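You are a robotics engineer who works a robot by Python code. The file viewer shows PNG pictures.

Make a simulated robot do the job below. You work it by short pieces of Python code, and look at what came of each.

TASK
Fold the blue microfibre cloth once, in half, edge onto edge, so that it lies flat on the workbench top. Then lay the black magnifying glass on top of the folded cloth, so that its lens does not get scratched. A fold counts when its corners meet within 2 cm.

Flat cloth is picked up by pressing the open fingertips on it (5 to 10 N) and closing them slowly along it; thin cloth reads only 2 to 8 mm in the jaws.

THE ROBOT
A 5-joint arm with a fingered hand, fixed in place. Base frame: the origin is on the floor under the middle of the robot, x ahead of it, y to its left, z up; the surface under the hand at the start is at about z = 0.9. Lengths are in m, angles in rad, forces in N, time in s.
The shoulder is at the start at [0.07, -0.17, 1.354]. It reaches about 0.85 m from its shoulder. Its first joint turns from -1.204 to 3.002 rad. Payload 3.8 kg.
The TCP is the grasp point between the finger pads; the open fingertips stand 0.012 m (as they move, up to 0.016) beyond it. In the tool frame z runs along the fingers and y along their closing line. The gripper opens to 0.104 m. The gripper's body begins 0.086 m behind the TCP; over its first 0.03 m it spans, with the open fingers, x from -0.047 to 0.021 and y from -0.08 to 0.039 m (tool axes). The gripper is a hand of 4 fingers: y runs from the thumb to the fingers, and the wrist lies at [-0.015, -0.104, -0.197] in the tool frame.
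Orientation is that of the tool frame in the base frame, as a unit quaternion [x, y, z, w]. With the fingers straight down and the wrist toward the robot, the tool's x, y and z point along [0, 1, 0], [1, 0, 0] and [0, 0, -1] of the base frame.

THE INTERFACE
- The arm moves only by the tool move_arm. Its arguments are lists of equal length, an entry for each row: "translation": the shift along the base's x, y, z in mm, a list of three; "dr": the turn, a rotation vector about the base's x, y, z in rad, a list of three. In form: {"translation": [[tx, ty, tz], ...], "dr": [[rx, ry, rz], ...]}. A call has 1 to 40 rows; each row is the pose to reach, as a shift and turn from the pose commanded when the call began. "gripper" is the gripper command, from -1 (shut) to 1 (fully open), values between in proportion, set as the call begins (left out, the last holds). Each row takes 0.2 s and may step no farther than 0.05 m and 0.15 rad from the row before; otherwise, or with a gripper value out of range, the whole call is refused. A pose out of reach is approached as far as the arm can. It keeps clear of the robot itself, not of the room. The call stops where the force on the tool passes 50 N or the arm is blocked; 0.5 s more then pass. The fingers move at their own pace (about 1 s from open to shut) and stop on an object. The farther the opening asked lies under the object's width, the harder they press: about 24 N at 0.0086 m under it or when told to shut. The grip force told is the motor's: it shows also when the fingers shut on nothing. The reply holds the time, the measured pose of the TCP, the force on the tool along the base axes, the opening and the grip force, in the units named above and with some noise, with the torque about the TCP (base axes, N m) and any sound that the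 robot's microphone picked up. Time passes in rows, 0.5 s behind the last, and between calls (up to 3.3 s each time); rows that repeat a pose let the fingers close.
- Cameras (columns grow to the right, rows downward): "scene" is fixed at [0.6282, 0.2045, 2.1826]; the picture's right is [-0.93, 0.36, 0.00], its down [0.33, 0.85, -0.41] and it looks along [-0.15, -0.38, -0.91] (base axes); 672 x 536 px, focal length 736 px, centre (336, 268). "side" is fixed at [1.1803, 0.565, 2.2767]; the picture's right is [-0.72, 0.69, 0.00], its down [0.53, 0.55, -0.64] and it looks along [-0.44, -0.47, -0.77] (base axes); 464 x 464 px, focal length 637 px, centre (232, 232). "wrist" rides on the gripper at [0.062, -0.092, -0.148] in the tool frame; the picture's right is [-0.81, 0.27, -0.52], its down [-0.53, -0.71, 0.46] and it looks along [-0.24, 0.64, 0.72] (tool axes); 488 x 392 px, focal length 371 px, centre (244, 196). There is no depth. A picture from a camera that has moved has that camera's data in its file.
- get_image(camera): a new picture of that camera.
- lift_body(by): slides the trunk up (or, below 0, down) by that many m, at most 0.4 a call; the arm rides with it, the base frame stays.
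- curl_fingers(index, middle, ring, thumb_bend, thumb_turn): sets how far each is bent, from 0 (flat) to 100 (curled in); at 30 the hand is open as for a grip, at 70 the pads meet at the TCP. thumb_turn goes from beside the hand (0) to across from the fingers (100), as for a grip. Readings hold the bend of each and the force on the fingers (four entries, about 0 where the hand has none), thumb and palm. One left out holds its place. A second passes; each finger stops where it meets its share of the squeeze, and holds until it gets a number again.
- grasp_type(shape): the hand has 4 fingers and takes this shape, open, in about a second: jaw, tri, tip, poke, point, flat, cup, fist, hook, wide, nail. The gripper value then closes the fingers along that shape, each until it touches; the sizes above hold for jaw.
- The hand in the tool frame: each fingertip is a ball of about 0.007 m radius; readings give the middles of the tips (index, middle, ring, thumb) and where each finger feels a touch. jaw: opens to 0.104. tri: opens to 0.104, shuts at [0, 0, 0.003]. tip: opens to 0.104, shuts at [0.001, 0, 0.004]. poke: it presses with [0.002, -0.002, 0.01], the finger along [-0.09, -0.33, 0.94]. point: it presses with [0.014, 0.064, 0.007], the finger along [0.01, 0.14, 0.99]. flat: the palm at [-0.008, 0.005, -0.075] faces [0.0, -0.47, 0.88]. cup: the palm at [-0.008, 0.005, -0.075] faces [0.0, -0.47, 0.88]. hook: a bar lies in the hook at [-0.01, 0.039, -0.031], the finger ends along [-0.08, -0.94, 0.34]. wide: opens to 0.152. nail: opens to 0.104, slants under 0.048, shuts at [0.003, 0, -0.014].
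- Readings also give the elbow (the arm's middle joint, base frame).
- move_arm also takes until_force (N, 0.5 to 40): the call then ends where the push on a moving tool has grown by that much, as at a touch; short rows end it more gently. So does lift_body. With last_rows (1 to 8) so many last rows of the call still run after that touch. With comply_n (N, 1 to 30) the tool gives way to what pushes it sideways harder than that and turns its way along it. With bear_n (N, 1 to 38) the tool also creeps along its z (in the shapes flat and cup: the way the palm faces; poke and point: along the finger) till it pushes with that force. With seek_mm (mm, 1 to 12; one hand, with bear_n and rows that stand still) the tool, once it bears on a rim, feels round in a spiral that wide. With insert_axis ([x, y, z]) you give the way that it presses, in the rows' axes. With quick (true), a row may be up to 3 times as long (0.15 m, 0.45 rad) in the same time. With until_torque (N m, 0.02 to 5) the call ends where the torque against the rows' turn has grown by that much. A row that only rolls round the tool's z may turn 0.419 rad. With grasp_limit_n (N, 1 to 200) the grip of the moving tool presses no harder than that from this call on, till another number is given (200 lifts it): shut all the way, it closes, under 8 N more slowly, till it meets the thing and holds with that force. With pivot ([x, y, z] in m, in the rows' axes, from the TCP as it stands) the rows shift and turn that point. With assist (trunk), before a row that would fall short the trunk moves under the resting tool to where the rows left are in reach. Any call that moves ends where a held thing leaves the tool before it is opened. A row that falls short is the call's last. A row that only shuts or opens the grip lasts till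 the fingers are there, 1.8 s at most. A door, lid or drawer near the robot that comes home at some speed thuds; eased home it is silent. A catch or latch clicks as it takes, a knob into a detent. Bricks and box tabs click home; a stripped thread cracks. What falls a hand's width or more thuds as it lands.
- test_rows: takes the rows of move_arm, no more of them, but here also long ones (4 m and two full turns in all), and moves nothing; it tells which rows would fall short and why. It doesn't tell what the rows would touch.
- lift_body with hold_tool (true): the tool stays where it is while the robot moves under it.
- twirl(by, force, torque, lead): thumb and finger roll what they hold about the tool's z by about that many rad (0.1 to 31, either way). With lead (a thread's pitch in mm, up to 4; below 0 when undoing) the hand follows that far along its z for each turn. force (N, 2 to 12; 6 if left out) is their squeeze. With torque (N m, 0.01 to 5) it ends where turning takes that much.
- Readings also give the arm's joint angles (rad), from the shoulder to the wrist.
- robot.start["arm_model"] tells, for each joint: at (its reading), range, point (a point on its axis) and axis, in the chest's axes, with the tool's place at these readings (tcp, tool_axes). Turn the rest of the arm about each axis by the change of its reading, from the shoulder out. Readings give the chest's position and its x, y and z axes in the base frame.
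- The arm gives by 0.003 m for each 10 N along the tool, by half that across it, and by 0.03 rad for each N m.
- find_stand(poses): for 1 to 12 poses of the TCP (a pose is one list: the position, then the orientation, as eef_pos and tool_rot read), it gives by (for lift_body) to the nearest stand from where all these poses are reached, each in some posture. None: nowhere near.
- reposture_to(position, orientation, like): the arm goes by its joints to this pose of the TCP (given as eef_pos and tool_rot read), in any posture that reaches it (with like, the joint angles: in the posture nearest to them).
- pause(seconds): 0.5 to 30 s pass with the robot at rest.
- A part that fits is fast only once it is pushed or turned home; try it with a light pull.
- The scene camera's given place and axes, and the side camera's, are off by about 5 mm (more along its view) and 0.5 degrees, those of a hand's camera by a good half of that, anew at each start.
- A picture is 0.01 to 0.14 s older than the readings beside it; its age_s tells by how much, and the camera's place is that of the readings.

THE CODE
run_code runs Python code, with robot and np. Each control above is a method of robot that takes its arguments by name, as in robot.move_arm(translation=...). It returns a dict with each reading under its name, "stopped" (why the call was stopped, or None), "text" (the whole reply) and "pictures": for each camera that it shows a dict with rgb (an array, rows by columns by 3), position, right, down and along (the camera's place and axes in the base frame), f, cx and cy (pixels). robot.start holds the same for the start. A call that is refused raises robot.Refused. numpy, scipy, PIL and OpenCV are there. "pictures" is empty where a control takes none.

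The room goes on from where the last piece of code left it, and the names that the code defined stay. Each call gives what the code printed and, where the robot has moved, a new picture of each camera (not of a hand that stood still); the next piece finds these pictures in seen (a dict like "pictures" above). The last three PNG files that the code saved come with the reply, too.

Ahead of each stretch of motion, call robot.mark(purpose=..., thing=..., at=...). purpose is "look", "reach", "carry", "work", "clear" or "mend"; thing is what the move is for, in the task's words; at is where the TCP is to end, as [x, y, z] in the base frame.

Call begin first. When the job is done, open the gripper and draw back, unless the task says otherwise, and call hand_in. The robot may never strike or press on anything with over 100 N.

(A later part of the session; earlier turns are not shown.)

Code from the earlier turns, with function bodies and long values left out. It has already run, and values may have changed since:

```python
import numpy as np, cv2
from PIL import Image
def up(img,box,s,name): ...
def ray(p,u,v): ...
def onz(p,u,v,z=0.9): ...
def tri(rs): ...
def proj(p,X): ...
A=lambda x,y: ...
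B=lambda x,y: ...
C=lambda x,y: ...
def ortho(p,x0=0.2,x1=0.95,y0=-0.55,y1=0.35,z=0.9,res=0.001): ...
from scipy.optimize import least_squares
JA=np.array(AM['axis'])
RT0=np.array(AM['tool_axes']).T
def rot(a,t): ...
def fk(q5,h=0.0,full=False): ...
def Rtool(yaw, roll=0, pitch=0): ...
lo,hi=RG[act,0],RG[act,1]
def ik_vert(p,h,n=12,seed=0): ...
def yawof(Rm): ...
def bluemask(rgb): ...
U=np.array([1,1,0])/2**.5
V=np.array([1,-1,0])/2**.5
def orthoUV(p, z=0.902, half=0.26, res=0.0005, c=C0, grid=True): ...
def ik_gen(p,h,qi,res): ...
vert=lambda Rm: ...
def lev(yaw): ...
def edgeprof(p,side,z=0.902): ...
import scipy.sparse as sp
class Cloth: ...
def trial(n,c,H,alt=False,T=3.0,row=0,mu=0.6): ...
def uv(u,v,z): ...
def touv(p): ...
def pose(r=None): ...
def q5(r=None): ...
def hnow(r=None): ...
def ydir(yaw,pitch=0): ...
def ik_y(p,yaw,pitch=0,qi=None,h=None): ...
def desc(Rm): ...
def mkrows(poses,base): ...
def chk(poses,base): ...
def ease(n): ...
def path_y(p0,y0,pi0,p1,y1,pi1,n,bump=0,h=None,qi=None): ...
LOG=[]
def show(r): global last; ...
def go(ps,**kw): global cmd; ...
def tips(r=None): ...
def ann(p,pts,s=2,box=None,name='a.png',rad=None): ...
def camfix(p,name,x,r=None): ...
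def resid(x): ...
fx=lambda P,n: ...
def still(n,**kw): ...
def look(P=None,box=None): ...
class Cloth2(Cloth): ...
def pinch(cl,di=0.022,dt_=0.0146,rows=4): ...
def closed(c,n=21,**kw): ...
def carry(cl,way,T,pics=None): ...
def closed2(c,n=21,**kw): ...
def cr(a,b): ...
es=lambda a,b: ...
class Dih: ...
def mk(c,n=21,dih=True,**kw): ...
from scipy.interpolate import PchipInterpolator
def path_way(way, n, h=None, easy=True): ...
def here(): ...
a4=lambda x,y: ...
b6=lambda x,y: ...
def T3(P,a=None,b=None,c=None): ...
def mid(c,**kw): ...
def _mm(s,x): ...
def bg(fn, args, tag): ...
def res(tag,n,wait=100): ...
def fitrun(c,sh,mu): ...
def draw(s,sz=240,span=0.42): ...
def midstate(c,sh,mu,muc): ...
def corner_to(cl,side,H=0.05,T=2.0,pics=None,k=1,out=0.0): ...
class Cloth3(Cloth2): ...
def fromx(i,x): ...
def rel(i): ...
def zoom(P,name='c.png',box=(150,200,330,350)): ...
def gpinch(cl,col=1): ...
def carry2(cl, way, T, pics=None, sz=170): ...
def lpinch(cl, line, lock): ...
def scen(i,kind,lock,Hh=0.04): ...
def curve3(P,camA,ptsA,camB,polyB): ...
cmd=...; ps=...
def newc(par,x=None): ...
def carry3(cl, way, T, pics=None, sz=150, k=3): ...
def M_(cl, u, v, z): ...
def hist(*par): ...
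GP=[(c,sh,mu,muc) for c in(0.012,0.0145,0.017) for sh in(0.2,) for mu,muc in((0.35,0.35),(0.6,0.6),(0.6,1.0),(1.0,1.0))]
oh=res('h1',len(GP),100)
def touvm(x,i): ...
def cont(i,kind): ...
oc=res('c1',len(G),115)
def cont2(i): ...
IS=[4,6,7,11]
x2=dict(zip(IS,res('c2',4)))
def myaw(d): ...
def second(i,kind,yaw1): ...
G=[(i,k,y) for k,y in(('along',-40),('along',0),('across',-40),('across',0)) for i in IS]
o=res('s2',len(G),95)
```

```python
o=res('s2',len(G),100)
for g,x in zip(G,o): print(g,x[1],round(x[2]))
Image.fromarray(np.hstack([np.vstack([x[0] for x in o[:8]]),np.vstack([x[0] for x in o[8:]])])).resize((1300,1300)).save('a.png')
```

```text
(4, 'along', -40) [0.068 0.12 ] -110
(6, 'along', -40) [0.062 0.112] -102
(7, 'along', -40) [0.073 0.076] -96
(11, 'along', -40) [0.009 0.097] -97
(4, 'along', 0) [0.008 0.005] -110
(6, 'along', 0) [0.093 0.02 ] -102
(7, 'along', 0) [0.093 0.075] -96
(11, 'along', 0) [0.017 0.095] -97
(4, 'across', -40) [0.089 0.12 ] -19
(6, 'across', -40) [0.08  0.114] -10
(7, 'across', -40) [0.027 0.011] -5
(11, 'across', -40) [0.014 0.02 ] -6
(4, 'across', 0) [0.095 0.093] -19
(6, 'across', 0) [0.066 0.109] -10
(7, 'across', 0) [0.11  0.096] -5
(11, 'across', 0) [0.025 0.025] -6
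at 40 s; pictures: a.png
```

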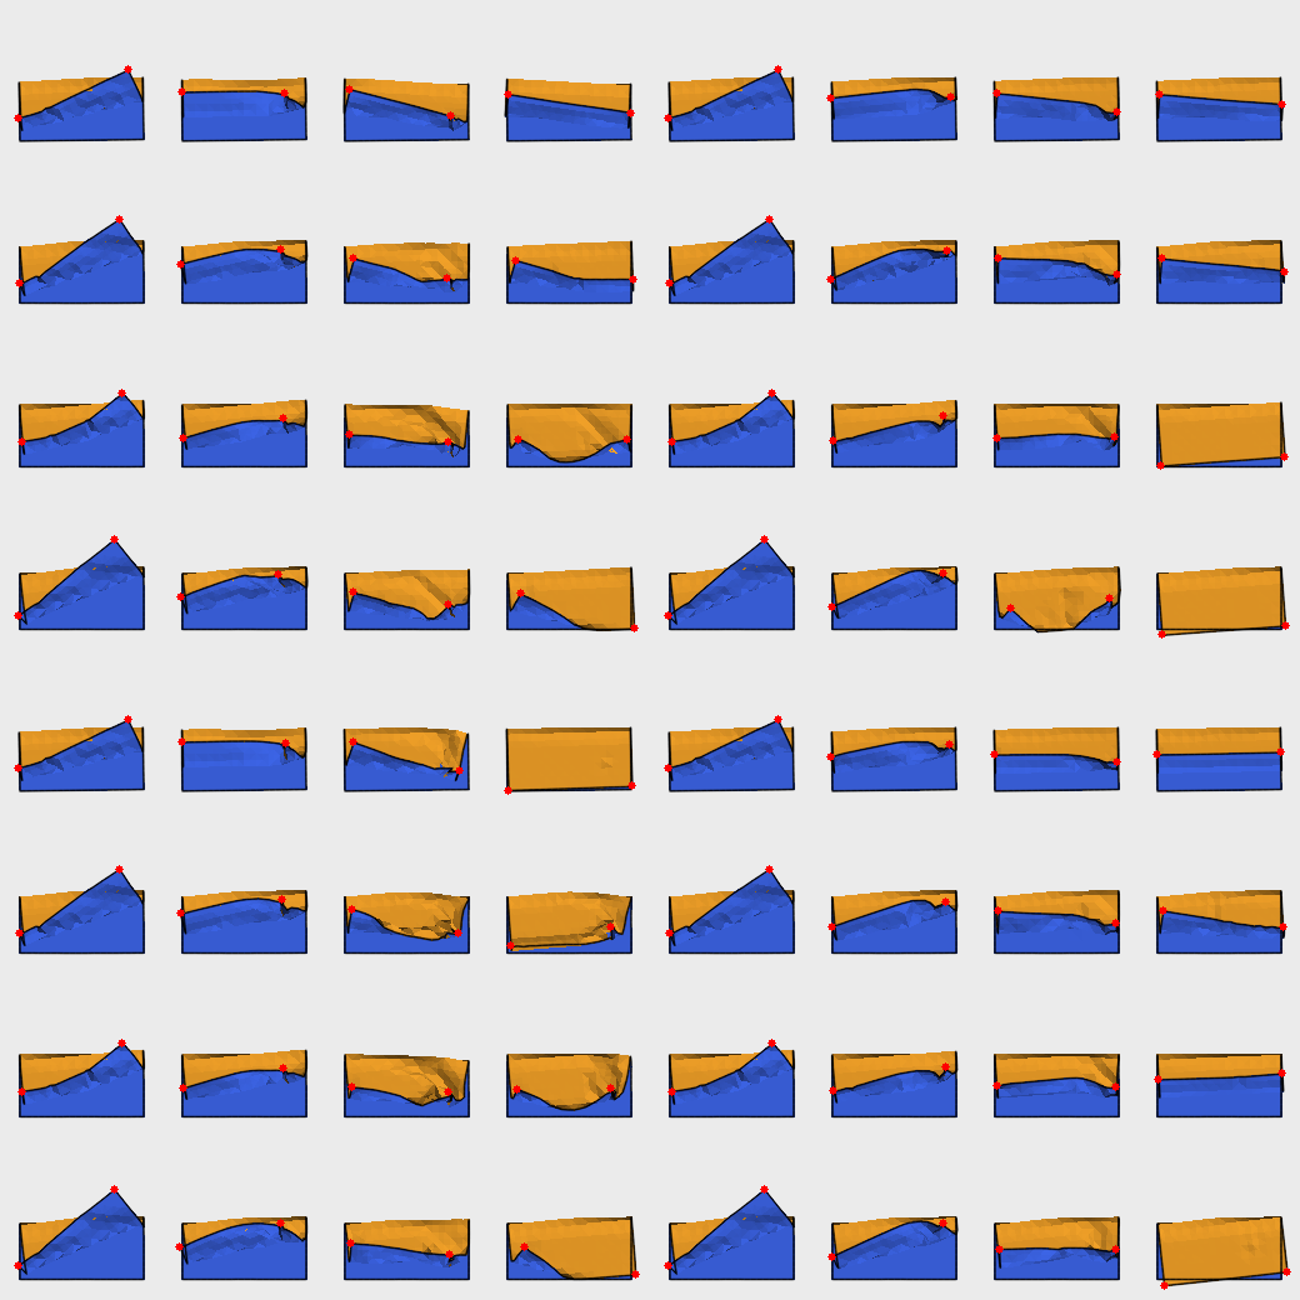

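```python
AX=RT0.T@JA[6]/np.linalg.norm(JA[6]); print('roll axis in tool',AX)
def ik_roll(p,q7,elev,qi=None,h=None):
    h=hnow() if h is None else h; qi=q5() if qi is None else qi
    def f(q):
        pp,Rm=fk(np.r_[q,q7],h);return np.r_[pp-p,0.3*((Rm@AX)[2]+np.sin(np.radians(elev)))]
    r=least_squares(f,np.clip(qi[:4],lo[:4]+1e-3,hi[:4]-1e-3),bounds=(lo[:4],hi[:4]));q=np.r_[r.x,q7];return q,fk(q,h)[1],np.linalg.norm(r.fun)
BODY=np.array([[0.062,-0.092,-0.148],[0.024,0.04,-0.06],[0.024,-0.06,-0.06],[0.021,-0.08,-0.1],[0.015,0.035,-0.02],[0.01,-0.04,-0.015],[-0.015,-0.104,-0.197]])
Rn=pose()[1];print(q5(),np.degrees(np.arcsin(-(Rn@AX)[2])))
for elev in(53,38,25):
    for q7 in(-0.9,-1.3,-1.7,-2.1,-2.5):
        q,Rm,e=ik_roll(uv(0.11,-0.125,0.93),q7,elev)
        f_=lambda w:np.round([w@U,w@V,w[2]],2)
        print(elev,q7,round(e,4),np.round(q,2),'x',f_(Rm[:,0]),'y',f_(Rm[:,1]),'z',f_(Rm[:,2]),'clear',np.round((BODY@Rm.T)[:,2],3))
```

```text
roll axis in tool [-0.      0.6018  0.7986]
[ 0.504 -0.126  1.443 -1.297 -0.473] 52.0879585982247
53 -0.9 0.0 [ 0.38 -0.29  1.52 -1.32 -0.9 ] x [-0.06 -0.96 -0.26] y [ 1.   -0.05 -0.05] z [-0.03  0.26 -0.96] clear [0.131 0.05  0.054 0.095 0.014 0.014 0.199]
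53 -1.3 0.0 [ 0.36 -0.31  1.54 -1.33 -1.3 ] x [-0.37 -0.82 -0.43] y [ 0.93 -0.35 -0.15] z [ 0.03  0.46 -0.89] clear [0.118 0.037 0.052 0.092 0.006 0.015 0.197]
53 -1.7 0.0 [ 0.33 -0.33  1.56 -1.34 -1.7 ] x [-0.62 -0.55 -0.55] y [ 0.77 -0.57 -0.29] z [ 0.16  0.6  -0.78] clear [ 0.108  0.022  0.051  0.09  -0.003  0.018  0.192]
53 -2.1 0.0 [ 0.29 -0.34  1.6  -1.33 -2.1 ] x [-0.77 -0.21 -0.6 ] y [ 0.55 -0.7  -0.46] z [ 0.32  0.69 -0.65] clear [ 0.102  0.006  0.052  0.09  -0.012  0.022  0.185]
53 -2.5 0.0 [ 0.25 -0.34  1.63 -1.32 -2.5 ] x [-0.81  0.17 -0.56] y [ 0.3  -0.7  -0.65] z [ 0.51  0.69 -0.51] clear [ 0.1   -0.009  0.056  0.091 -0.021  0.028  0.177]
38 -0.9 0.0 [ 0.2  -0.33  1.65 -1.   -0.9 ] x [ 0.13 -0.92 -0.37] y [0.98 0.06 0.18] z [ 0.15  0.39 -0.91] clear [0.095 0.053 0.035 0.068 0.019 0.003 0.166]
38 -1.3 0.0 [ 0.18 -0.35  1.66 -1.   -1.3 ] x [-0.15 -0.79 -0.59] y [ 0.98 -0.21  0.04] z [ 0.16  0.57 -0.8 ] clear [0.078 0.036 0.031 0.064 0.009 0.004 0.163]
38 -1.7 0.0 [ 0.16 -0.37  1.66 -0.98 -1.7 ] x [-0.39 -0.55 -0.74] y [ 0.89 -0.43 -0.16] z [ 0.23  0.72 -0.65] clear [ 0.065  0.015  0.031  0.062 -0.004  0.009  0.156]
38 -2.1 0.0 [ 0.12 -0.39  1.66 -0.95 -2.1 ] x [-0.58 -0.22 -0.79] y [ 0.74 -0.55 -0.39] z [ 0.35  0.81 -0.48] clear [ 0.058 -0.006  0.033  0.062 -0.016  0.015  0.146]
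38 -2.5 0.0 [ 0.09 -0.39  1.66 -0.91 -2.5 ] x [-0.68  0.15 -0.72] y [ 0.55 -0.55 -0.63] z [ 0.49  0.82 -0.29] clear [ 0.057 -0.025  0.038  0.065 -0.027  0.023  0.135]
25 -0.9 0.0 [ 0.07 -0.36  1.67 -0.64 -0.9 ] x [ 0.31 -0.85 -0.43] y [0.91 0.14 0.38] z [ 0.26  0.51 -0.82] clear [ 0.059  0.054  0.016  0.042  0.023 -0.007  0.128]
25 -1.3 0.0 [ 0.06 -0.39  1.66 -0.63 -1.3 ] x [ 0.08 -0.72 -0.69] y [ 0.97 -0.1   0.22] z [ 0.23  0.69 -0.69] clear [ 0.04   0.034  0.012  0.037  0.011 -0.005  0.124]
25 -1.7 0.0061 [ 0.05 -0.4   1.63 -0.6  -1.7 ] x [-0.18 -0.48 -0.86] y [ 0.95 -0.3  -0.03] z [ 0.24  0.83 -0.51] clear [ 0.025  0.009  0.012  0.036 -0.004  0.     0.117]
25 -2.1 0.0106 [ 0.04 -0.4   1.59 -0.55 -2.1 ] x [-0.41 -0.16 -0.9 ] y [ 0.86 -0.4  -0.32] z [ 0.3  0.9 -0.3] clear [ 0.018 -0.016  0.015  0.036 -0.019  0.008  0.105]
25 -2.5 0.0096 [ 0.02 -0.4   1.57 -0.5  -2.5 ] x [-0.57  0.18 -0.8 ] y [ 0.71 -0.38 -0.59] z [ 0.41  0.91 -0.09] clear [ 0.018 -0.038  0.022  0.039 -0.031  0.017  0.091]
at 40 s; pictures: none, as the robot has not moved
```

```python
MB=np.array([-V,U,[0,0,1.]])  # base -> model axes
print(np.linalg.det(MB))
def carry4(cl,Ps,Rs,T,pics=None,sz=130,k=1):
    # Ps: hold positions (model), Rs: hand rotations relative to the start (model axes)
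    p0=cl.x[cl.ids].copy();c0=p0[:2].mean(0);Pp=np.array([p0]+[(p0-c0)@Rm.T+p for p,Rm in zip(Ps,Rs)]);m=len(Pp)-1
    def f(t):
        j=min(m-1,int(t*m));return Pp[j]+(Pp[j+1]-Pp[j])*(t*m-j)
    for a in range(k):
        cl.run(T/k,cl.ids,lambda t:f((a+t)/k))
        if pics is not None:pics.append(cl.draw(sz))
    q=cl.x[cl.ids].copy();cl.run(0.25,cl.ids,lambda t:q)
def rollpath(way,n,qi=None):
    way=np.array(way,float);f=PchipInterpolator(np.linspace(0,1,len(way)),way);q=q5() if qi is None else qi;out=[]
    for t in ease(n):
        w=f(t);p=uv(*w[:3]);q,Rm,e=ik_roll(p,w[3],w[4],q);out.append((p,Rm))
    return out
h0=[*touv(pose()[0]),q5()[4],52]
VAR={'a':[h0,(0.098,-0.075,0.953,-1.4,42),(0.108,-0.128,0.935,-1.7,38)],
     'b':[h0,(0.098,-0.075,0.955,-1.7,38),(0.108,-0.128,0.94,-2.1,32)],
     'c':[h0,(0.095,-0.06,0.975,-1.9,35),(0.104,-0.105,0.965,-2.5,28),(0.108,-0.128,0.945,-2.1,32)]}
PV={k:rollpath(w,16) for k,w in VAR.items()}
def cont3(i,k):
    im,xa,x,ids=oh[i];cl=newc(GP[i],x);cl.ids=ids;r=[];c0=cl.x[ids[:2]].mean(0);e0=c0-M_(cl,*h0[:3])
    Ps=[M_(cl,*touv(p))+e0*max(0,1-(j+1)/10) for j,(p,_) in enumerate(PV[k])];Rs=[MB@Rm@Rn.T@MB.T for _,Rm in PV[k]]
    carry4(cl,Ps,Rs,1.8,r,k=2);cl.run(1.0);r.append(cl.draw(130));return np.hstack(r),cl.err(),cl.x.copy()
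IS=[4,6,7,10,11];G=[(i,k) for i in IS for k in 'abc']
pr=bg(cont3,G,'c3');oc=res('c3',len(G),118)
for g,x in zip(G,oc): print(GP[g[0]],g[1],x and x[1],x and touvm(x[2],0),x and touvm(x[2],20))
if all(oc): Image.fromarray(np.vstack([np.hstack([q[0] for q in oc[i*3:i*3+3]]) for i in range(5)])).resize((1404,780)).save('a.png')
```

```text
-0.9999999999999999
(0.0145, 0.2, 0.35, 0.35) a [0.178 0.024] [-0.119  0.021  0.006] [ 0.152 -0.133  0.003]
(0.0145, 0.2, 0.35, 0.35) b [0.174 0.025] [-0.123  0.018  0.008] [ 0.152 -0.131  0.003]
(0.0145, 0.2, 0.35, 0.35) c [0.168 0.048] [-0.123  0.011  0.019] [ 0.151 -0.108  0.006]
(0.0145, 0.2, 0.6, 1.0) a [0.222 0.024] [-0.091  0.057  0.   ] [ 0.149 -0.133  0.003]
(0.0145, 0.2, 0.6, 1.0) b [0.224 0.026] [-0.089  0.059  0.   ] [ 0.148 -0.131  0.004]
(0.0145, 0.2, 0.6, 1.0) c [0.226 0.025] [-0.086  0.06   0.   ] [ 0.15  -0.131  0.003]
(0.0145, 0.2, 1.0, 1.0) a [0.177 0.036] [-0.108  0.016 -0.   ] [ 0.149 -0.12   0.007]
(0.0145, 0.2, 1.0, 1.0) b [0.179 0.035] [-0.11   0.017  0.   ] [ 0.147 -0.121  0.006]
(0.0145, 0.2, 1.0, 1.0) c [0.18  0.038] [-0.112  0.019  0.   ] [ 0.145 -0.119  0.002]
(0.017, 0.2, 0.6, 1.0) a [0.141 0.035] [-0.15  -0.012  0.01 ] [ 0.147 -0.127  0.018]
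(0.017, 0.2, 0.6, 1.0) b [0.101 0.037] [-0.093 -0.079  0.014] [ 0.136 -0.182  0.   ]
(0.017, 0.2, 0.6, 1.0) c [0.134 0.043] [-0.136 -0.022  0.009] [ 0.135 -0.186  0.014]
(0.017, 0.2, 1.0, 1.0) a [0.236 0.021] [-0.08   0.068  0.   ] [ 0.148 -0.137  0.003]
(0.017, 0.2, 1.0, 1.0) b [0.24  0.022] [-0.078  0.071  0.   ] [ 0.152 -0.142  0.017]
(0.017, 0.2, 1.0, 1.0) c [0.248 0.015] [-0.068  0.076  0.   ] [ 0.149 -0.145  0.003]
at 40 s; pictures: a.png
```

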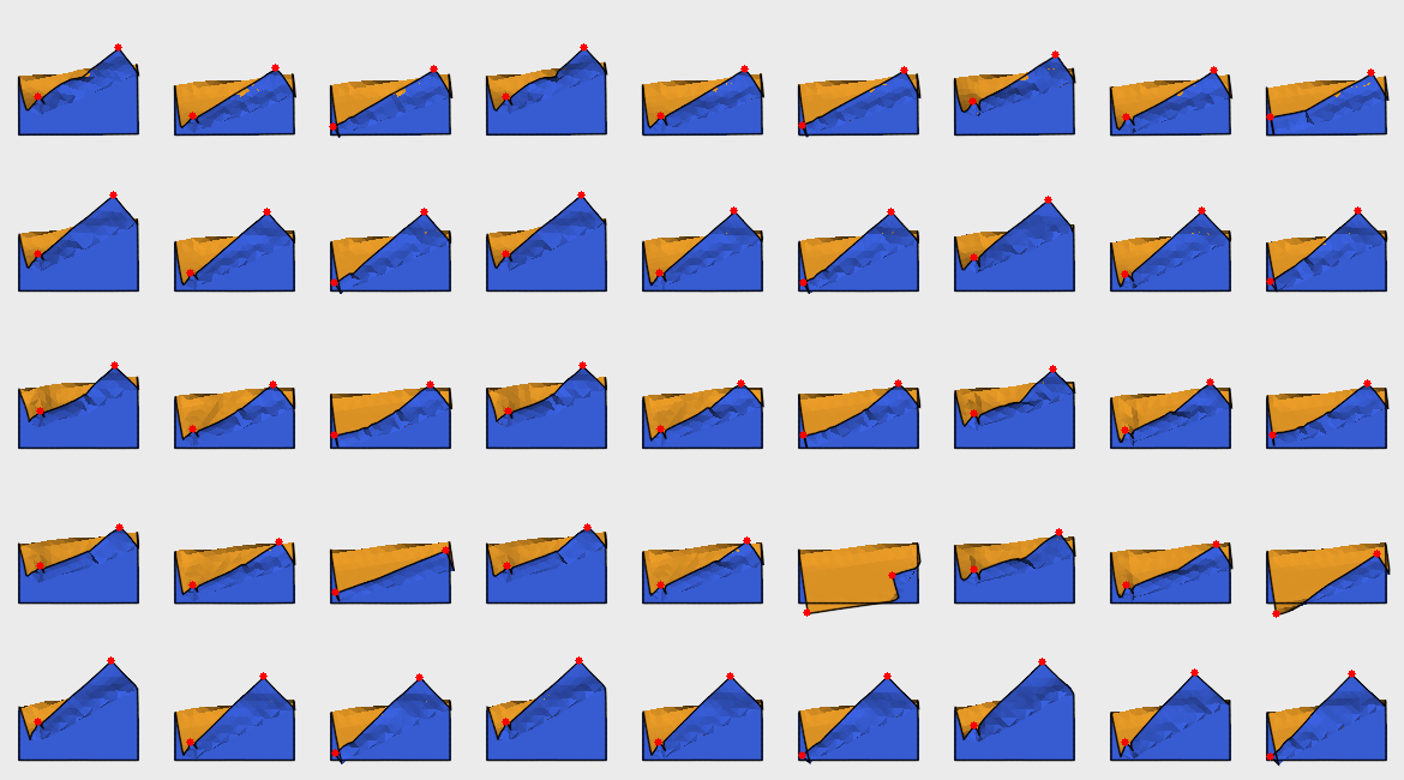

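```python
rp=[r for r in LOG if abs(r['time_s']-36.4)<0.05][0]; pp0,Rp0=pose(rp)
PH=list(ps)  # rows of the last real move
def hist2(i):
    cl=newc(GP[i],oh[i][1]);r=[]
    lpinch(cl,[41-k for k in range(5)],1);c0=cl.x[cl.ids[:2]].mean(0);e0=c0-M_(cl,*touv(pp0));n=len(PH)
    carry4(cl,[M_(cl,*touv(p))+e0*(1-(j+1)/n) for j,(p,_) in enumerate(PH)],[MB@Rm@Rp0.T@MB.T for _,Rm in PH],1.5,r);return r[0],cl.x.copy(),cl.ids
pr=bg(hist2,[(i,) for i in range(12)],'h2');o2=res('h2',12,110)
for g,(im,x,ids) in zip(GP,o2):
    s=x[20::21];k=np.argmin(s[:,0]);print(g,'R now',touvm(x,0),'fold end',touvm(x,20+21*k),'F',touvm(x,20))
Image.fromarray(np.vstack([np.hstack([newc(GP[0],q[1]).draw(300) for q in o2[i*4:i*4+4]]) for i in range(3)])).save('a.png')
```

```text
(0.012, 0.2, 0.35, 0.35) R now [-0.107  0.091 -0.   ] fold end [0.159 0.019 0.01 ] F [ 0.093 -0.016  0.037]
(0.012, 0.2, 0.6, 0.6) R now [-0.1    0.103  0.   ] fold end [0.157 0.018 0.01 ] F [ 0.087 -0.018  0.035]
(0.012, 0.2, 0.6, 1.0) R now [-0.097  0.104  0.   ] fold end [0.156 0.016 0.012] F [ 0.088 -0.017  0.036]
(0.012, 0.2, 1.0, 1.0) R now [-0.091  0.114  0.   ] fold end [0.158 0.019 0.008] F [ 0.086 -0.016  0.037]
(0.0145, 0.2, 0.35, 0.35) R now [-0.118  0.118  0.   ] fold end [0.16  0.022 0.001] F [ 0.071 -0.022  0.052]
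(0.0145, 0.2, 0.6, 0.6) R now [-0.087  0.114  0.   ] fold end [0.158 0.031 0.016] F [ 0.068 -0.035  0.044]
(0.0145, 0.2, 0.6, 1.0) R now [-0.076  0.107  0.   ] fold end [0.159 0.033 0.014] F [ 0.067 -0.034  0.046]
(0.0145, 0.2, 1.0, 1.0) R now [-0.085  0.11   0.   ] fold end [0.159 0.033 0.013] F [ 0.068 -0.035  0.044]
(0.017, 0.2, 0.35, 0.35) R now [-0.156  0.06   0.008] fold end [0.159 0.004 0.009] F [ 0.093 -0.016  0.037]
(0.017, 0.2, 0.6, 0.6) R now [-0.1  0.1  0. ] fold end [0.156 0.031 0.018] F [ 0.068 -0.034  0.057]
(0.017, 0.2, 0.6, 1.0) R now [-0.094  0.102  0.   ] fold end [0.159 0.034 0.014] F [ 0.068 -0.033  0.057]
(0.017, 0.2, 1.0, 1.0) R now [-0.092  0.123  0.   ] fold end [0.159 0.031 0.014] F [ 0.069 -0.026  0.053]
at 40 s; pictures: a.png
```

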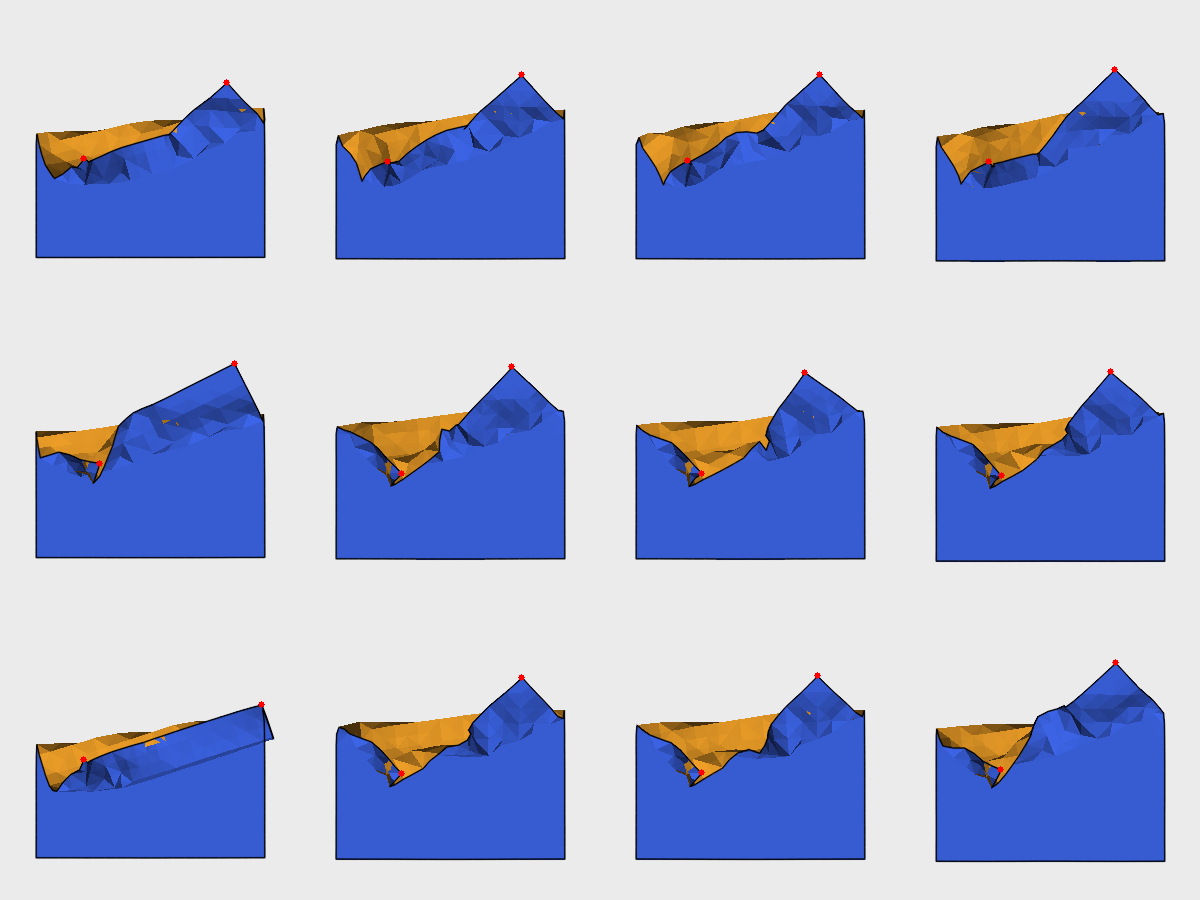

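```python
def fing(gap=0.018):
    # spheres in the tool frame: centre, radius
    a=gap/2
    return np.array([[0.002,a,0.002,0.007],[0.002,a+0.005,-0.006,0.007],[0.003,a+0.011,-0.014,0.0075],[0.004,a+0.016,-0.024,0.008],[0.005,a+0.02,-0.036,0.008],
                     [0.002,-a,0.002,0.0075],[0.002,-a-0.008,-0.003,0.008],[0.002,-a-0.016,-0.009,0.009],[0.002,-a-0.022,-0.02,0.009],[0.002,-a-0.028,-0.032,0.01]])
class Cloth4(Cloth3):
    muf=0.9
    def prep(s):
        m=len(s.T);Cn=sp.csr_matrix((np.full(3*m,1/3),s.T.ravel(),np.arange(0,3*m+1,3)),(m,s.n**2));s.Sm=sp.vstack([sp.eye(s.n**2),Cn,abs(s.D)/2]).tocsr()
    def step(s,T,hand=None,damp=4.,skip=()):
        # hand(t) -> (sphere centres, held positions or None)
        if not hasattr(s,'Sm'): s.prep()
        dt=s.dt;N=max(1,int(T/dt));Gf=None;rad=fing()[:,3]+0.0015
        if hand: Cc,_=hand(0)
        for it in range(N):
            if hand: Cn,hp=hand((it+1)/N);Cv=(Cn-Cc)/dt
            if it%16==0:
                s.broad()
                if hand:
                    Xs=s.Sm@s.x;dd=np.linalg.norm(Xs[:,None]-Cc[None],axis=2)-rad;kk=dd.argmin(1);ii=np.where(dd.min(1)<0.004)[0];kk=kk[ii]
                    if len(ii): Gf=s.Sm[ii];Gft=Gf.T.tocsr()
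                    else: Gf=None
            d=s.D@s.x;l=np.sqrt(es(d,d));d/=l[:,None];dv=es(s.D@s.v,d)
            f=-(s.Dt@(d*(s.ke*(l-s.l+dt*0.3*dv))[:,None]))-s.Q@s.x
            if s.G is not None:
                w=s.G@s.v;wn=es(w,s.N);pen=s.th-es(s.G@s.x,s.N);fn=np.maximum(0,4*pen-0.01*wn)*(pen>0)
                w-=wn[:,None]*s.N;s.sl+=w*dt;ft=3*s.sl+0.006*w;sc_=np.minimum(1,s.muc*fn/(np.sqrt(es(ft,ft))+1e-12))[:,None];s.sl*=sc_
                f+=s.Gt@(s.N*fn[:,None]-ft*sc_)
            if Gf is not None:
                e=Gf@s.x-Cc[kk];le=np.sqrt(es(e,e));e/=le[:,None];fn=np.maximum(0,15*(rad[kk]-le));w=Gf@s.v-Cv[kk];w-=es(w,e)[:,None]*e
                f+=Gft@(e*fn[:,None]-w*np.minimum(s.muf*fn/(np.sqrt(es(w,w))+1e-9),0.05)[:,None])
            v=s.v*(1-damp*dt)+f*(dt/s.m);v[:,2]-=9.81*dt
            j=np.maximum(0,-(s.x[:,2]/dt+v[:,2]));v[:,2]+=j
            vt=np.hypot(v[:,0],v[:,1])+1e-12;v[:,:2]*=np.maximum(0,1-s.mu*j/vt)[:,None]
            if hand:
                if hp is not None: v[s.ids]=(hp-s.x[s.ids])/dt
                Cc=Cn
            s.v=v;s.x=s.x+v*dt
def c4(par,x):
    cl=newc(par,x);cl.__class__=Cloth4;cl.X0=x[-11,0];return cl
def toM(cl,p): t=touv(p);return np.array([cl.X0-(t[1]+0.154),t[0],t[2]-0.902])
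def hmove(cl,poses,T,held=None,gaps=None):
    gaps=[0.018]*len(poses) if gaps is None else gaps
    Cs=np.array([toM(cl,p)+fing(g)[:,:3]@(MB@Rm).T for (p,Rm),g in zip(poses,gaps)]);m=len(Cs)-1
    Hs=None if held is None else np.array([toM(cl,p)+(held[j] if isinstance(held,list) else held)@(MB@Rm).T for j,(p,Rm) in enumerate(poses)])
    def hand(t):
        j=min(m-1,int(t*m));a=t*m-j
        return Cs[j]+(Cs[j+1]-Cs[j])*a,(None if Hs is None else Hs[j]+(Hs[j+1]-Hs[j])*a)
    cl.step(T,hand)
HELD=np.array([[0.002,0.002,0.001],[0.002,-0.002,0.001],[0.002,0,-0.0145]])
def realpinch(cl,line,ps_,row2=None):
    # ps_: hand pose at the pinch
    p,Rm=ps_;ids=[line[1],line[3],line[2],line[0],line[4]];cl.ids=ids;Tm=MB@Rm;h0=(cl.x[ids]-toM(cl,p))@Tm
    hs=[];gs=[]
    for t in np.linspace(0,1,11):
        a=t*np.radians(83);b=t*np.radians(32);w=0.016*np.cos(a);w2=0.016*np.cos(b);z0=0.0095
        X=np.array([[0.002,w,z0-0.016*np.sin(b)],[0.002,-w,z0-0.016*np.sin(b)],[0.002,0,z0-0.016*(np.sin(a)+np.sin(b))],[0.002,w+w2,z0],[0.002,-w-w2,z0]]);k=min(1,t*3)
        hs.append(X*k+h0*(1-k));gs.append(0.062-0.044*t)
    hmove(cl,[(p+[0,0,0.02*max(0,1-j/3)],Rm) for j in range(11)],0.7,[h+np.array([0,0,0.02*max(0,1-j/3)]) for j,h in enumerate(hs)],gs);cl.ids=ids[:3]
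def hist3(i):
    x=oh[i][1].copy();cl=c4(GP[i],x)
    realpinch(cl,[41-k for k in range(5)],(pp0,Rp0));hmove(cl,[(pp0,Rp0)]+PH,1.5,HELD);hmove(cl,[PH[-1]]*2,0.3,HELD);return cl.x.copy(),cl.ids,cl.X0
pr=bg(hist3,[(i,) for i in range(12)],'h3');o3=res('h3',12,115)
for g,(x,ids,X0) in zip(GP,o3):
    s=x[20::21];k=np.argmin(s[:,0]);print(g,'R now',touvm(x,0),'fold end',touvm(x,20+21*k),'F',touvm(x,20),'moved',round(x[-11,0]-X0,3))
Image.fromarray(np.vstack([np.hstack([newc(GP[0],q[0]).draw(300) for q in o3[i*4:i*4+4]]) for i in range(3)])).save('a.png')
```

```text
(0.012, 0.2, 0.35, 0.35) R now [-0.14   0.075  0.   ] fold end [0.159 0.002 0.012] F [ 0.095 -0.018  0.037] moved 0.0
(0.012, 0.2, 0.6, 0.6) R now [-0.092  0.086  0.   ] fold end [ 0.157 -0.013  0.009] F [ 0.091 -0.017  0.037] moved 0.0
(0.012, 0.2, 0.6, 1.0) R now [-0.094  0.102  0.   ] fold end [0.156 0.002 0.014] F [ 0.088 -0.017  0.037] moved 0.0
(0.012, 0.2, 1.0, 1.0) R now [-0.087  0.112  0.   ] fold end [0.156 0.001 0.016] F [ 0.091 -0.017  0.037] moved 0.0
(0.0145, 0.2, 0.35, 0.35) R now [-0.116  0.105  0.   ] fold end [0.158 0.001 0.014] F [ 0.097 -0.019  0.037] moved 0.0
(0.0145, 0.2, 0.6, 0.6) R now [-0.085  0.114  0.   ] fold end [0.156 0.002 0.015] F [ 0.092 -0.018  0.037] moved 0.0
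(0.0145, 0.2, 0.6, 1.0) R now [-0.082  0.11   0.   ] fold end [0.157 0.    0.015] F [ 0.094 -0.018  0.037] moved 0.0
(0.0145, 0.2, 1.0, 1.0) R now [-0.082  0.109  0.   ] fold end [0.159 0.016 0.013] F [ 0.086 -0.018  0.037] moved 0.0
(0.017, 0.2, 0.35, 0.35) R now [-0.143  0.072  0.   ] fold end [ 0.158 -0.006  0.017] F [ 0.086 -0.019  0.036] moved 0.0
(0.017, 0.2, 0.6, 0.6) R now [-0.102  0.091  0.   ] fold end [ 0.157 -0.     0.015] F [ 0.095 -0.018  0.037] moved -0.0
(0.017, 0.2, 0.6, 1.0) R now [-0.094  0.095  0.   ] fold end [ 0.157 -0.     0.015] F [ 0.094 -0.018  0.036] moved 0.0
(0.017, 0.2, 1.0, 1.0) R now [-0.086  0.12   0.   ] fold end [0.159 0.019 0.009] F [ 0.087 -0.018  0.037] moved 0.0
at 40 s; pictures: a.png
```

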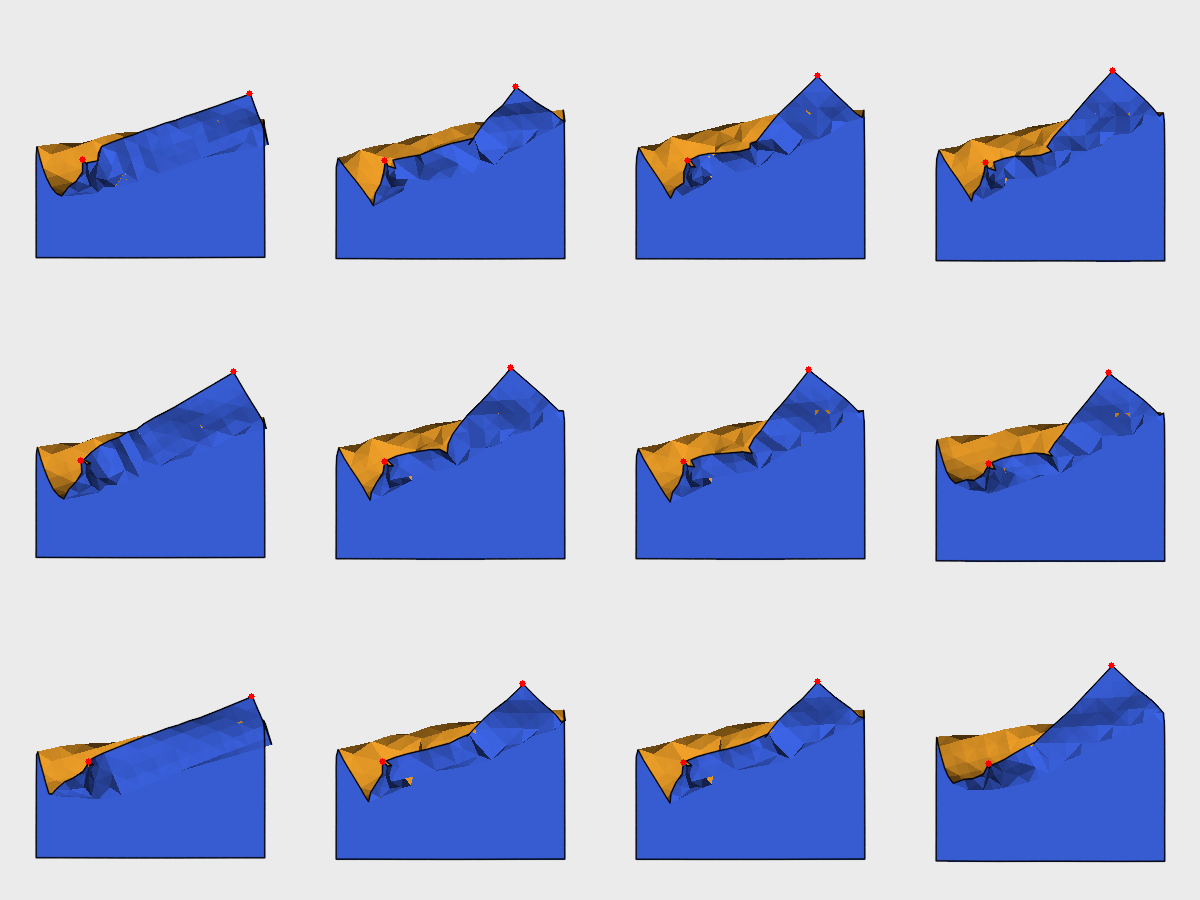

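```python
VAR={'n':[h0,(0.098,-0.075,0.945,-0.6,53),(0.11,-0.11,0.925,-0.8,53)],
     'a':[h0,(0.098,-0.075,0.953,-1.4,42),(0.108,-0.122,0.932,-1.7,38)],
     'b':[h0,(0.098,-0.075,0.955,-1.8,36),(0.108,-0.128,0.94,-2.2,28)]}
PV={k:rollpath(w,16) for k,w in VAR.items()}
def cont4(i,k):
    x,ids,X0=o3[i];cl=c4(GP[i],x);cl.X0=X0;cl.ids=ids;r=[]
    hmove(cl,[PH[-1]]+PV[k],1.6,HELD);e=PV[k][-1];hmove(cl,[e,e],0.2,HELD);r.append(cl.draw(170))
    hmove(cl,[e,e,(e[0]-0.03*V+[0,0,0.05],e[1])],0.8,None,[0.018,0.045,0.05]);cl.step(0.6);r.append(cl.draw(170));return np.hstack(r),cl.err(),cl.x.copy()
IS=[2,3,7,11];G=[(i,k) for i in IS for k in 'nab']
pr=bg(cont4,G,'c4');oc=res('c4',len(G),118)
for g,x in zip(G,oc): print(GP[g[0]],g[1],x and x[1],x and touvm(x[2],0),x and touvm(x[2],20))
if all(oc): Image.fromarray(np.vstack([np.hstack([q[0] for q in oc[i*3:i*3+3]]) for i in range(4)])).resize((1428,952)).save('a.png')
```

```text
(0.012, 0.2, 0.6, 1.0) n [0.199 0.074] [-0.099  0.04  -0.   ] [ 0.125 -0.09   0.009]
(0.012, 0.2, 0.6, 1.0) a [0.199 0.04 ] [-0.097  0.038  0.   ] [ 0.122 -0.15   0.005]
(0.012, 0.2, 0.6, 1.0) b [0.198 0.039] [-0.096  0.039  0.   ] [ 0.126 -0.148  0.014]
(0.012, 0.2, 1.0, 1.0) n [0.2   0.043] [-0.104  0.038  0.   ] [ 0.129 -0.124  0.003]
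(0.012, 0.2, 1.0, 1.0) a [0.206 0.042] [-0.103  0.043  0.   ] [ 0.128 -0.126  0.003]
(0.012, 0.2, 1.0, 1.0) b [0.207 0.035] [-0.099  0.044  0.   ] [ 0.136 -0.135  0.016]
(0.0145, 0.2, 1.0, 1.0) n [0.186 0.042] [-0.101  0.022  0.002] [ 0.152 -0.113  0.003]
(0.0145, 0.2, 1.0, 1.0) a [0.19  0.056] [-0.098  0.026 -0.   ] [ 0.15  -0.099  0.006]
(0.0145, 0.2, 1.0, 1.0) b [0.193 0.044] [-0.095  0.027  0.   ] [ 0.149 -0.112  0.006]
(0.017, 0.2, 1.0, 1.0) n [0.196 0.084] [-0.117  0.037  0.   ] [ 0.114 -0.085  0.013]
(0.017, 0.2, 1.0, 1.0) a [0.239 0.052] [-0.084  0.073  0.   ] [ 0.145 -0.104  0.003]
(0.017, 0.2, 1.0, 1.0) b [0.253 0.027] [-0.067  0.081  0.   ] [ 0.15  -0.144  0.024]
at 40 s; pictures: a.png
```

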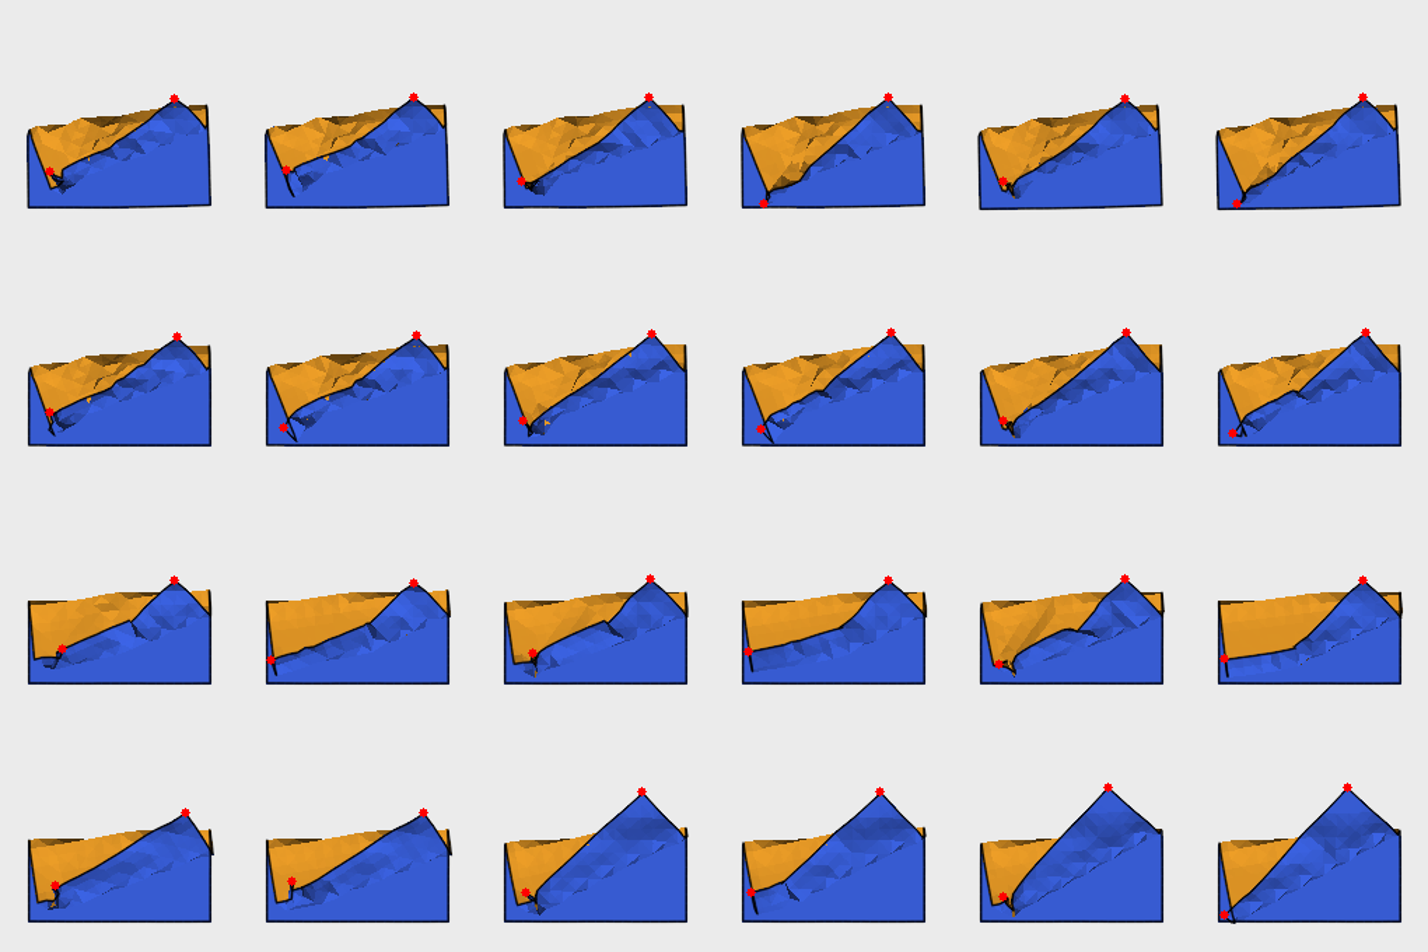

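```python
hc=[*touv(cmd[0]),q5()[4],52]
ps=rollpath([hc,(0.098,-0.075,0.955,-1.45,39),(0.108,-0.12,0.94,-2.05,33)],16)
print(chk(ps,cmd));t=robot.test_rows(**mkrows(ps,cmd))['text'];print(t)
if t.startswith('every'): r=go(ps,grasp_limit_n=10);print(r['joint angles'])
```

```text
(np.float64(0.006982256065268484), 0.1286678674237455)
would fall short: row 5, 6, 7, 8, 9, 10, 11, 12, 13, 14, 15, 16 (row 5: the arm would meet the robot's body; short by 0.006 m and 0.105 rad; no clear posture reaches the last pose from here; with assist the robot looks for a place from which the rows are in reach)
fingertips at the last pose, as now bent (base frame): [[0.594, -0.012, 0.933], [0.545, 0.001, 0.971], [0.548, 0.005, 0.989], [0.589, -0.028, 0.94]]
at 40 s; pictures: scene, wrist, side
```

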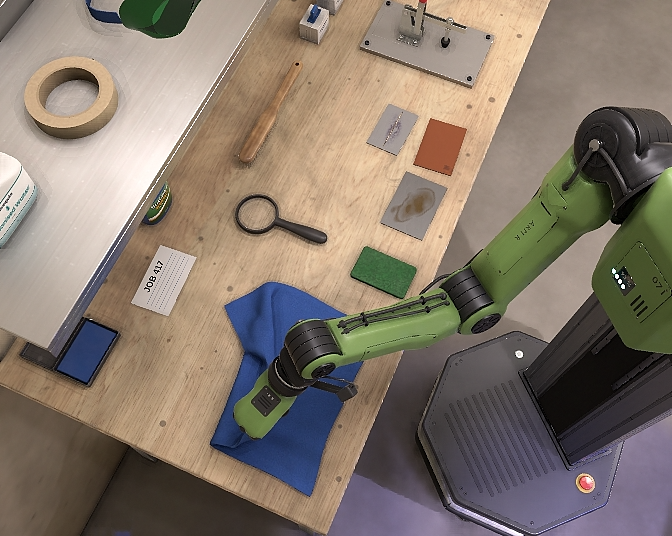

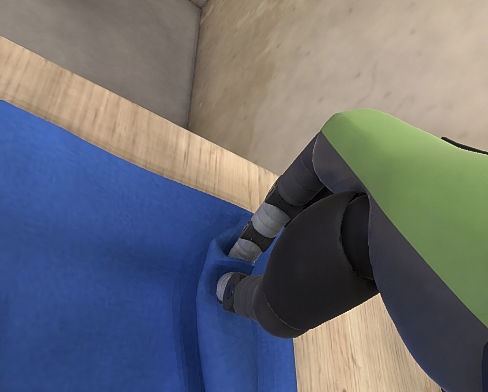

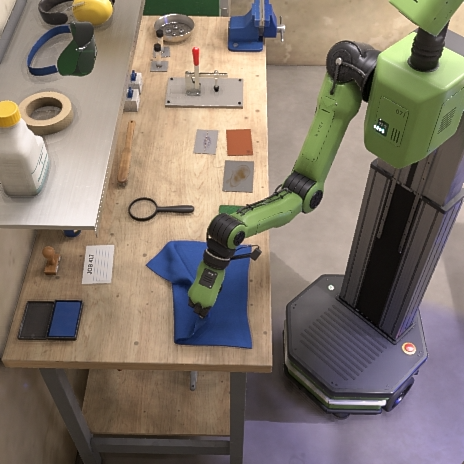

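```python
P12=dict(seen);look()
```

```text
at 40 s; pictures: a.png, b.png, c.png
```

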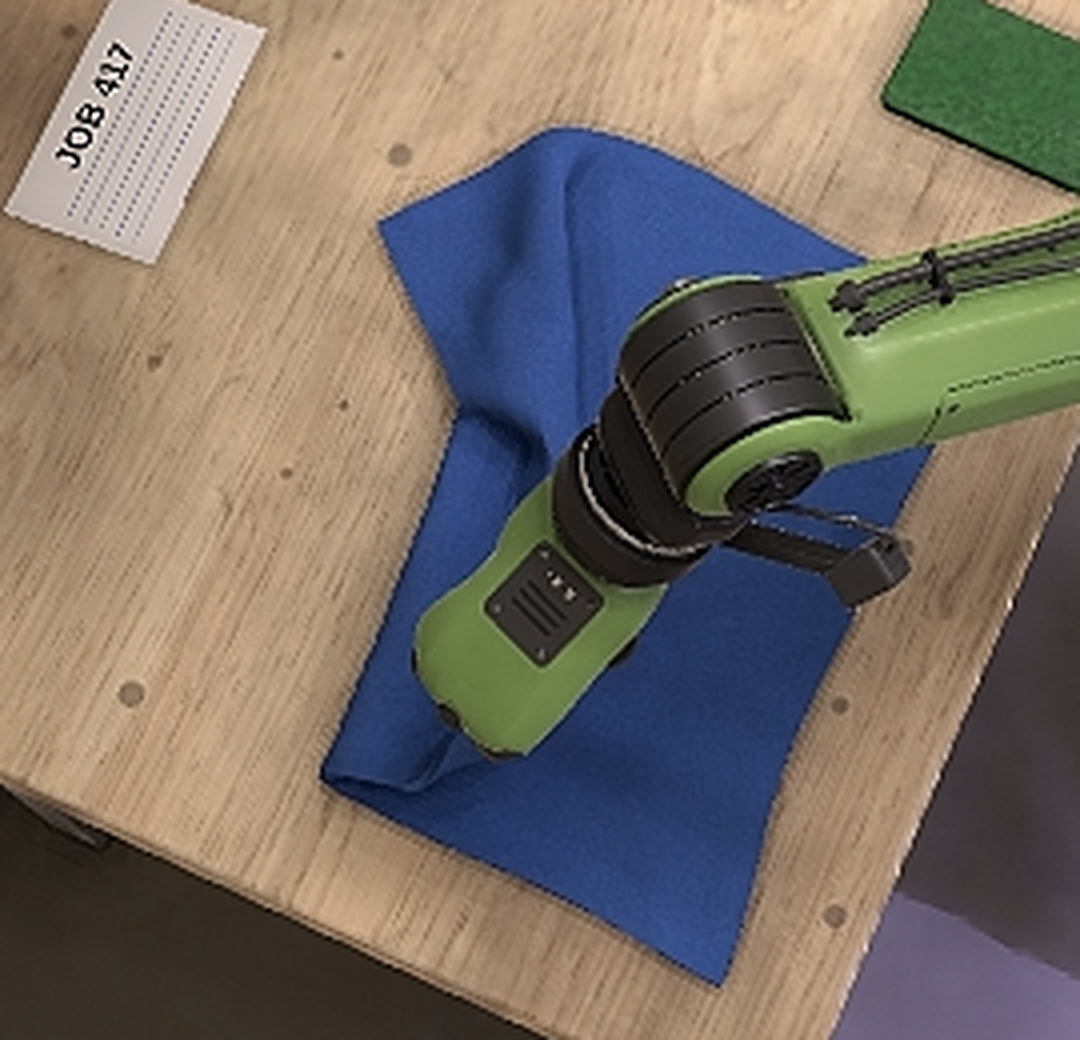

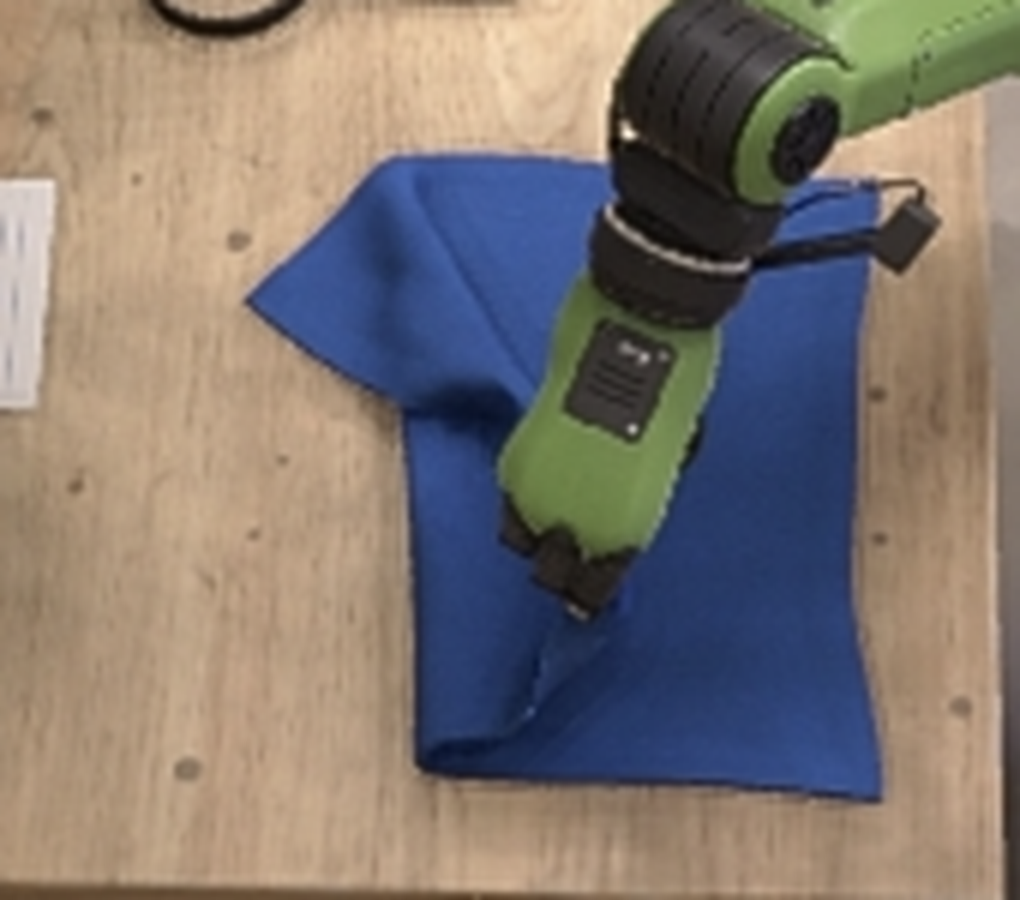

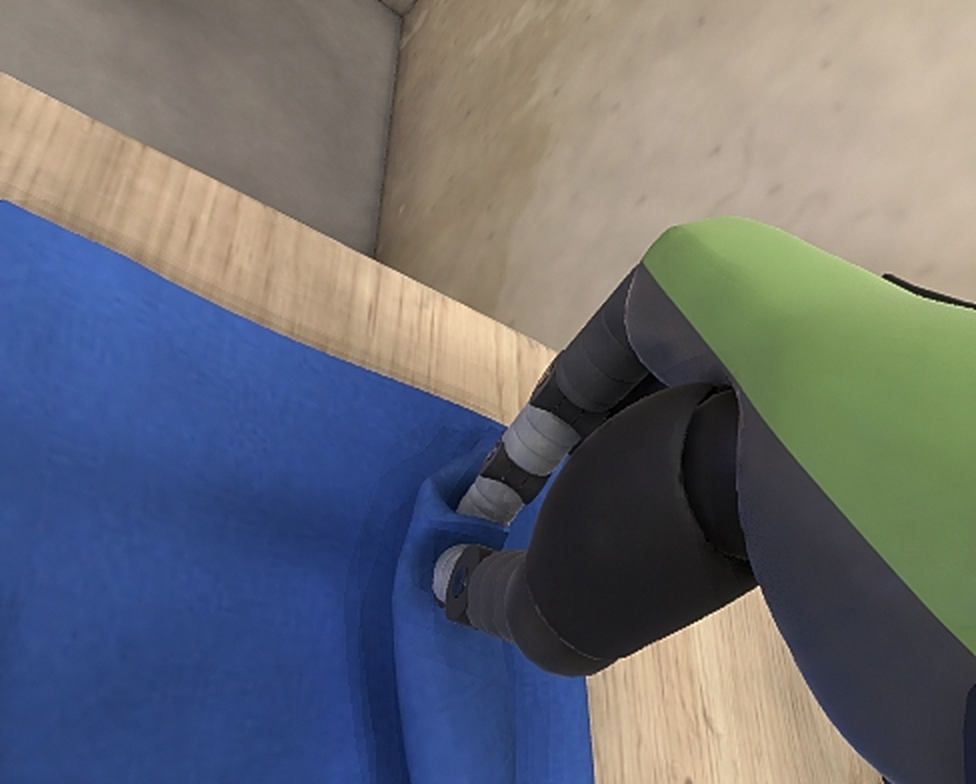

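```python
qs=[];q=q5()
for p,Rm in ps[:6]:
    q,e=ik_gen(p,hnow(),q,lambda M:(M-Rm).ravel());print(np.round(q,3))
def testq(q):
    pq,Rq=fk(np.array(q),hnow());t=robot.test_rows(**mkrows([(pq,Rq)],cmd))['text'];return t.startswith('every'),t
for q1 in(0.1,0.3,0.5,0.7,0.9,1.1):
    a,b=-0.40,0.0
    if testq([q1,a,1.4,-1.3,-0.5])[0]: print(q1,'all');continue
    for k in range(5):
        m=(a+b)/2
        if testq([q1,m,1.4,-1.3,-0.5])[0]: b=m
        else: a=m
    print(q1,round(b,3))
print(testq([0.5,-0.3,1.4,-1.3,-0.5])[1])
```

```text
[ 0.487 -0.138  1.466 -1.281 -0.558]
[ 0.463 -0.151  1.493 -1.261 -0.665]
[ 0.435 -0.167  1.524 -1.237 -0.787]
[ 0.403 -0.186  1.556 -1.208 -0.92 ]
[ 0.368 -0.206  1.586 -1.175 -1.058]
[ 0.333 -0.228  1.615 -1.141 -1.195]
0.1 -0.175
0.3 -0.163
0.5 -0.225
0.7 -0.275
0.9 -0.325
1.1 -0.237
would fall short: row 1 (row 1: the arm would meet the robot's body; short by 0.049 m and 0.07 rad; the last pose is in reach with the trunk moved by -0.3 m; with assist the robot looks for a place from which the rows are in reach)
fingertips at the last pose, as now bent (base frame): [[0.624, 0.021, 0.949], [0.616, 0.009, 1.01], [0.623, -0.006, 1.018], [0.608, 0.012, 0.95]]
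at 40 s; pictures: scene, wrist, side
```

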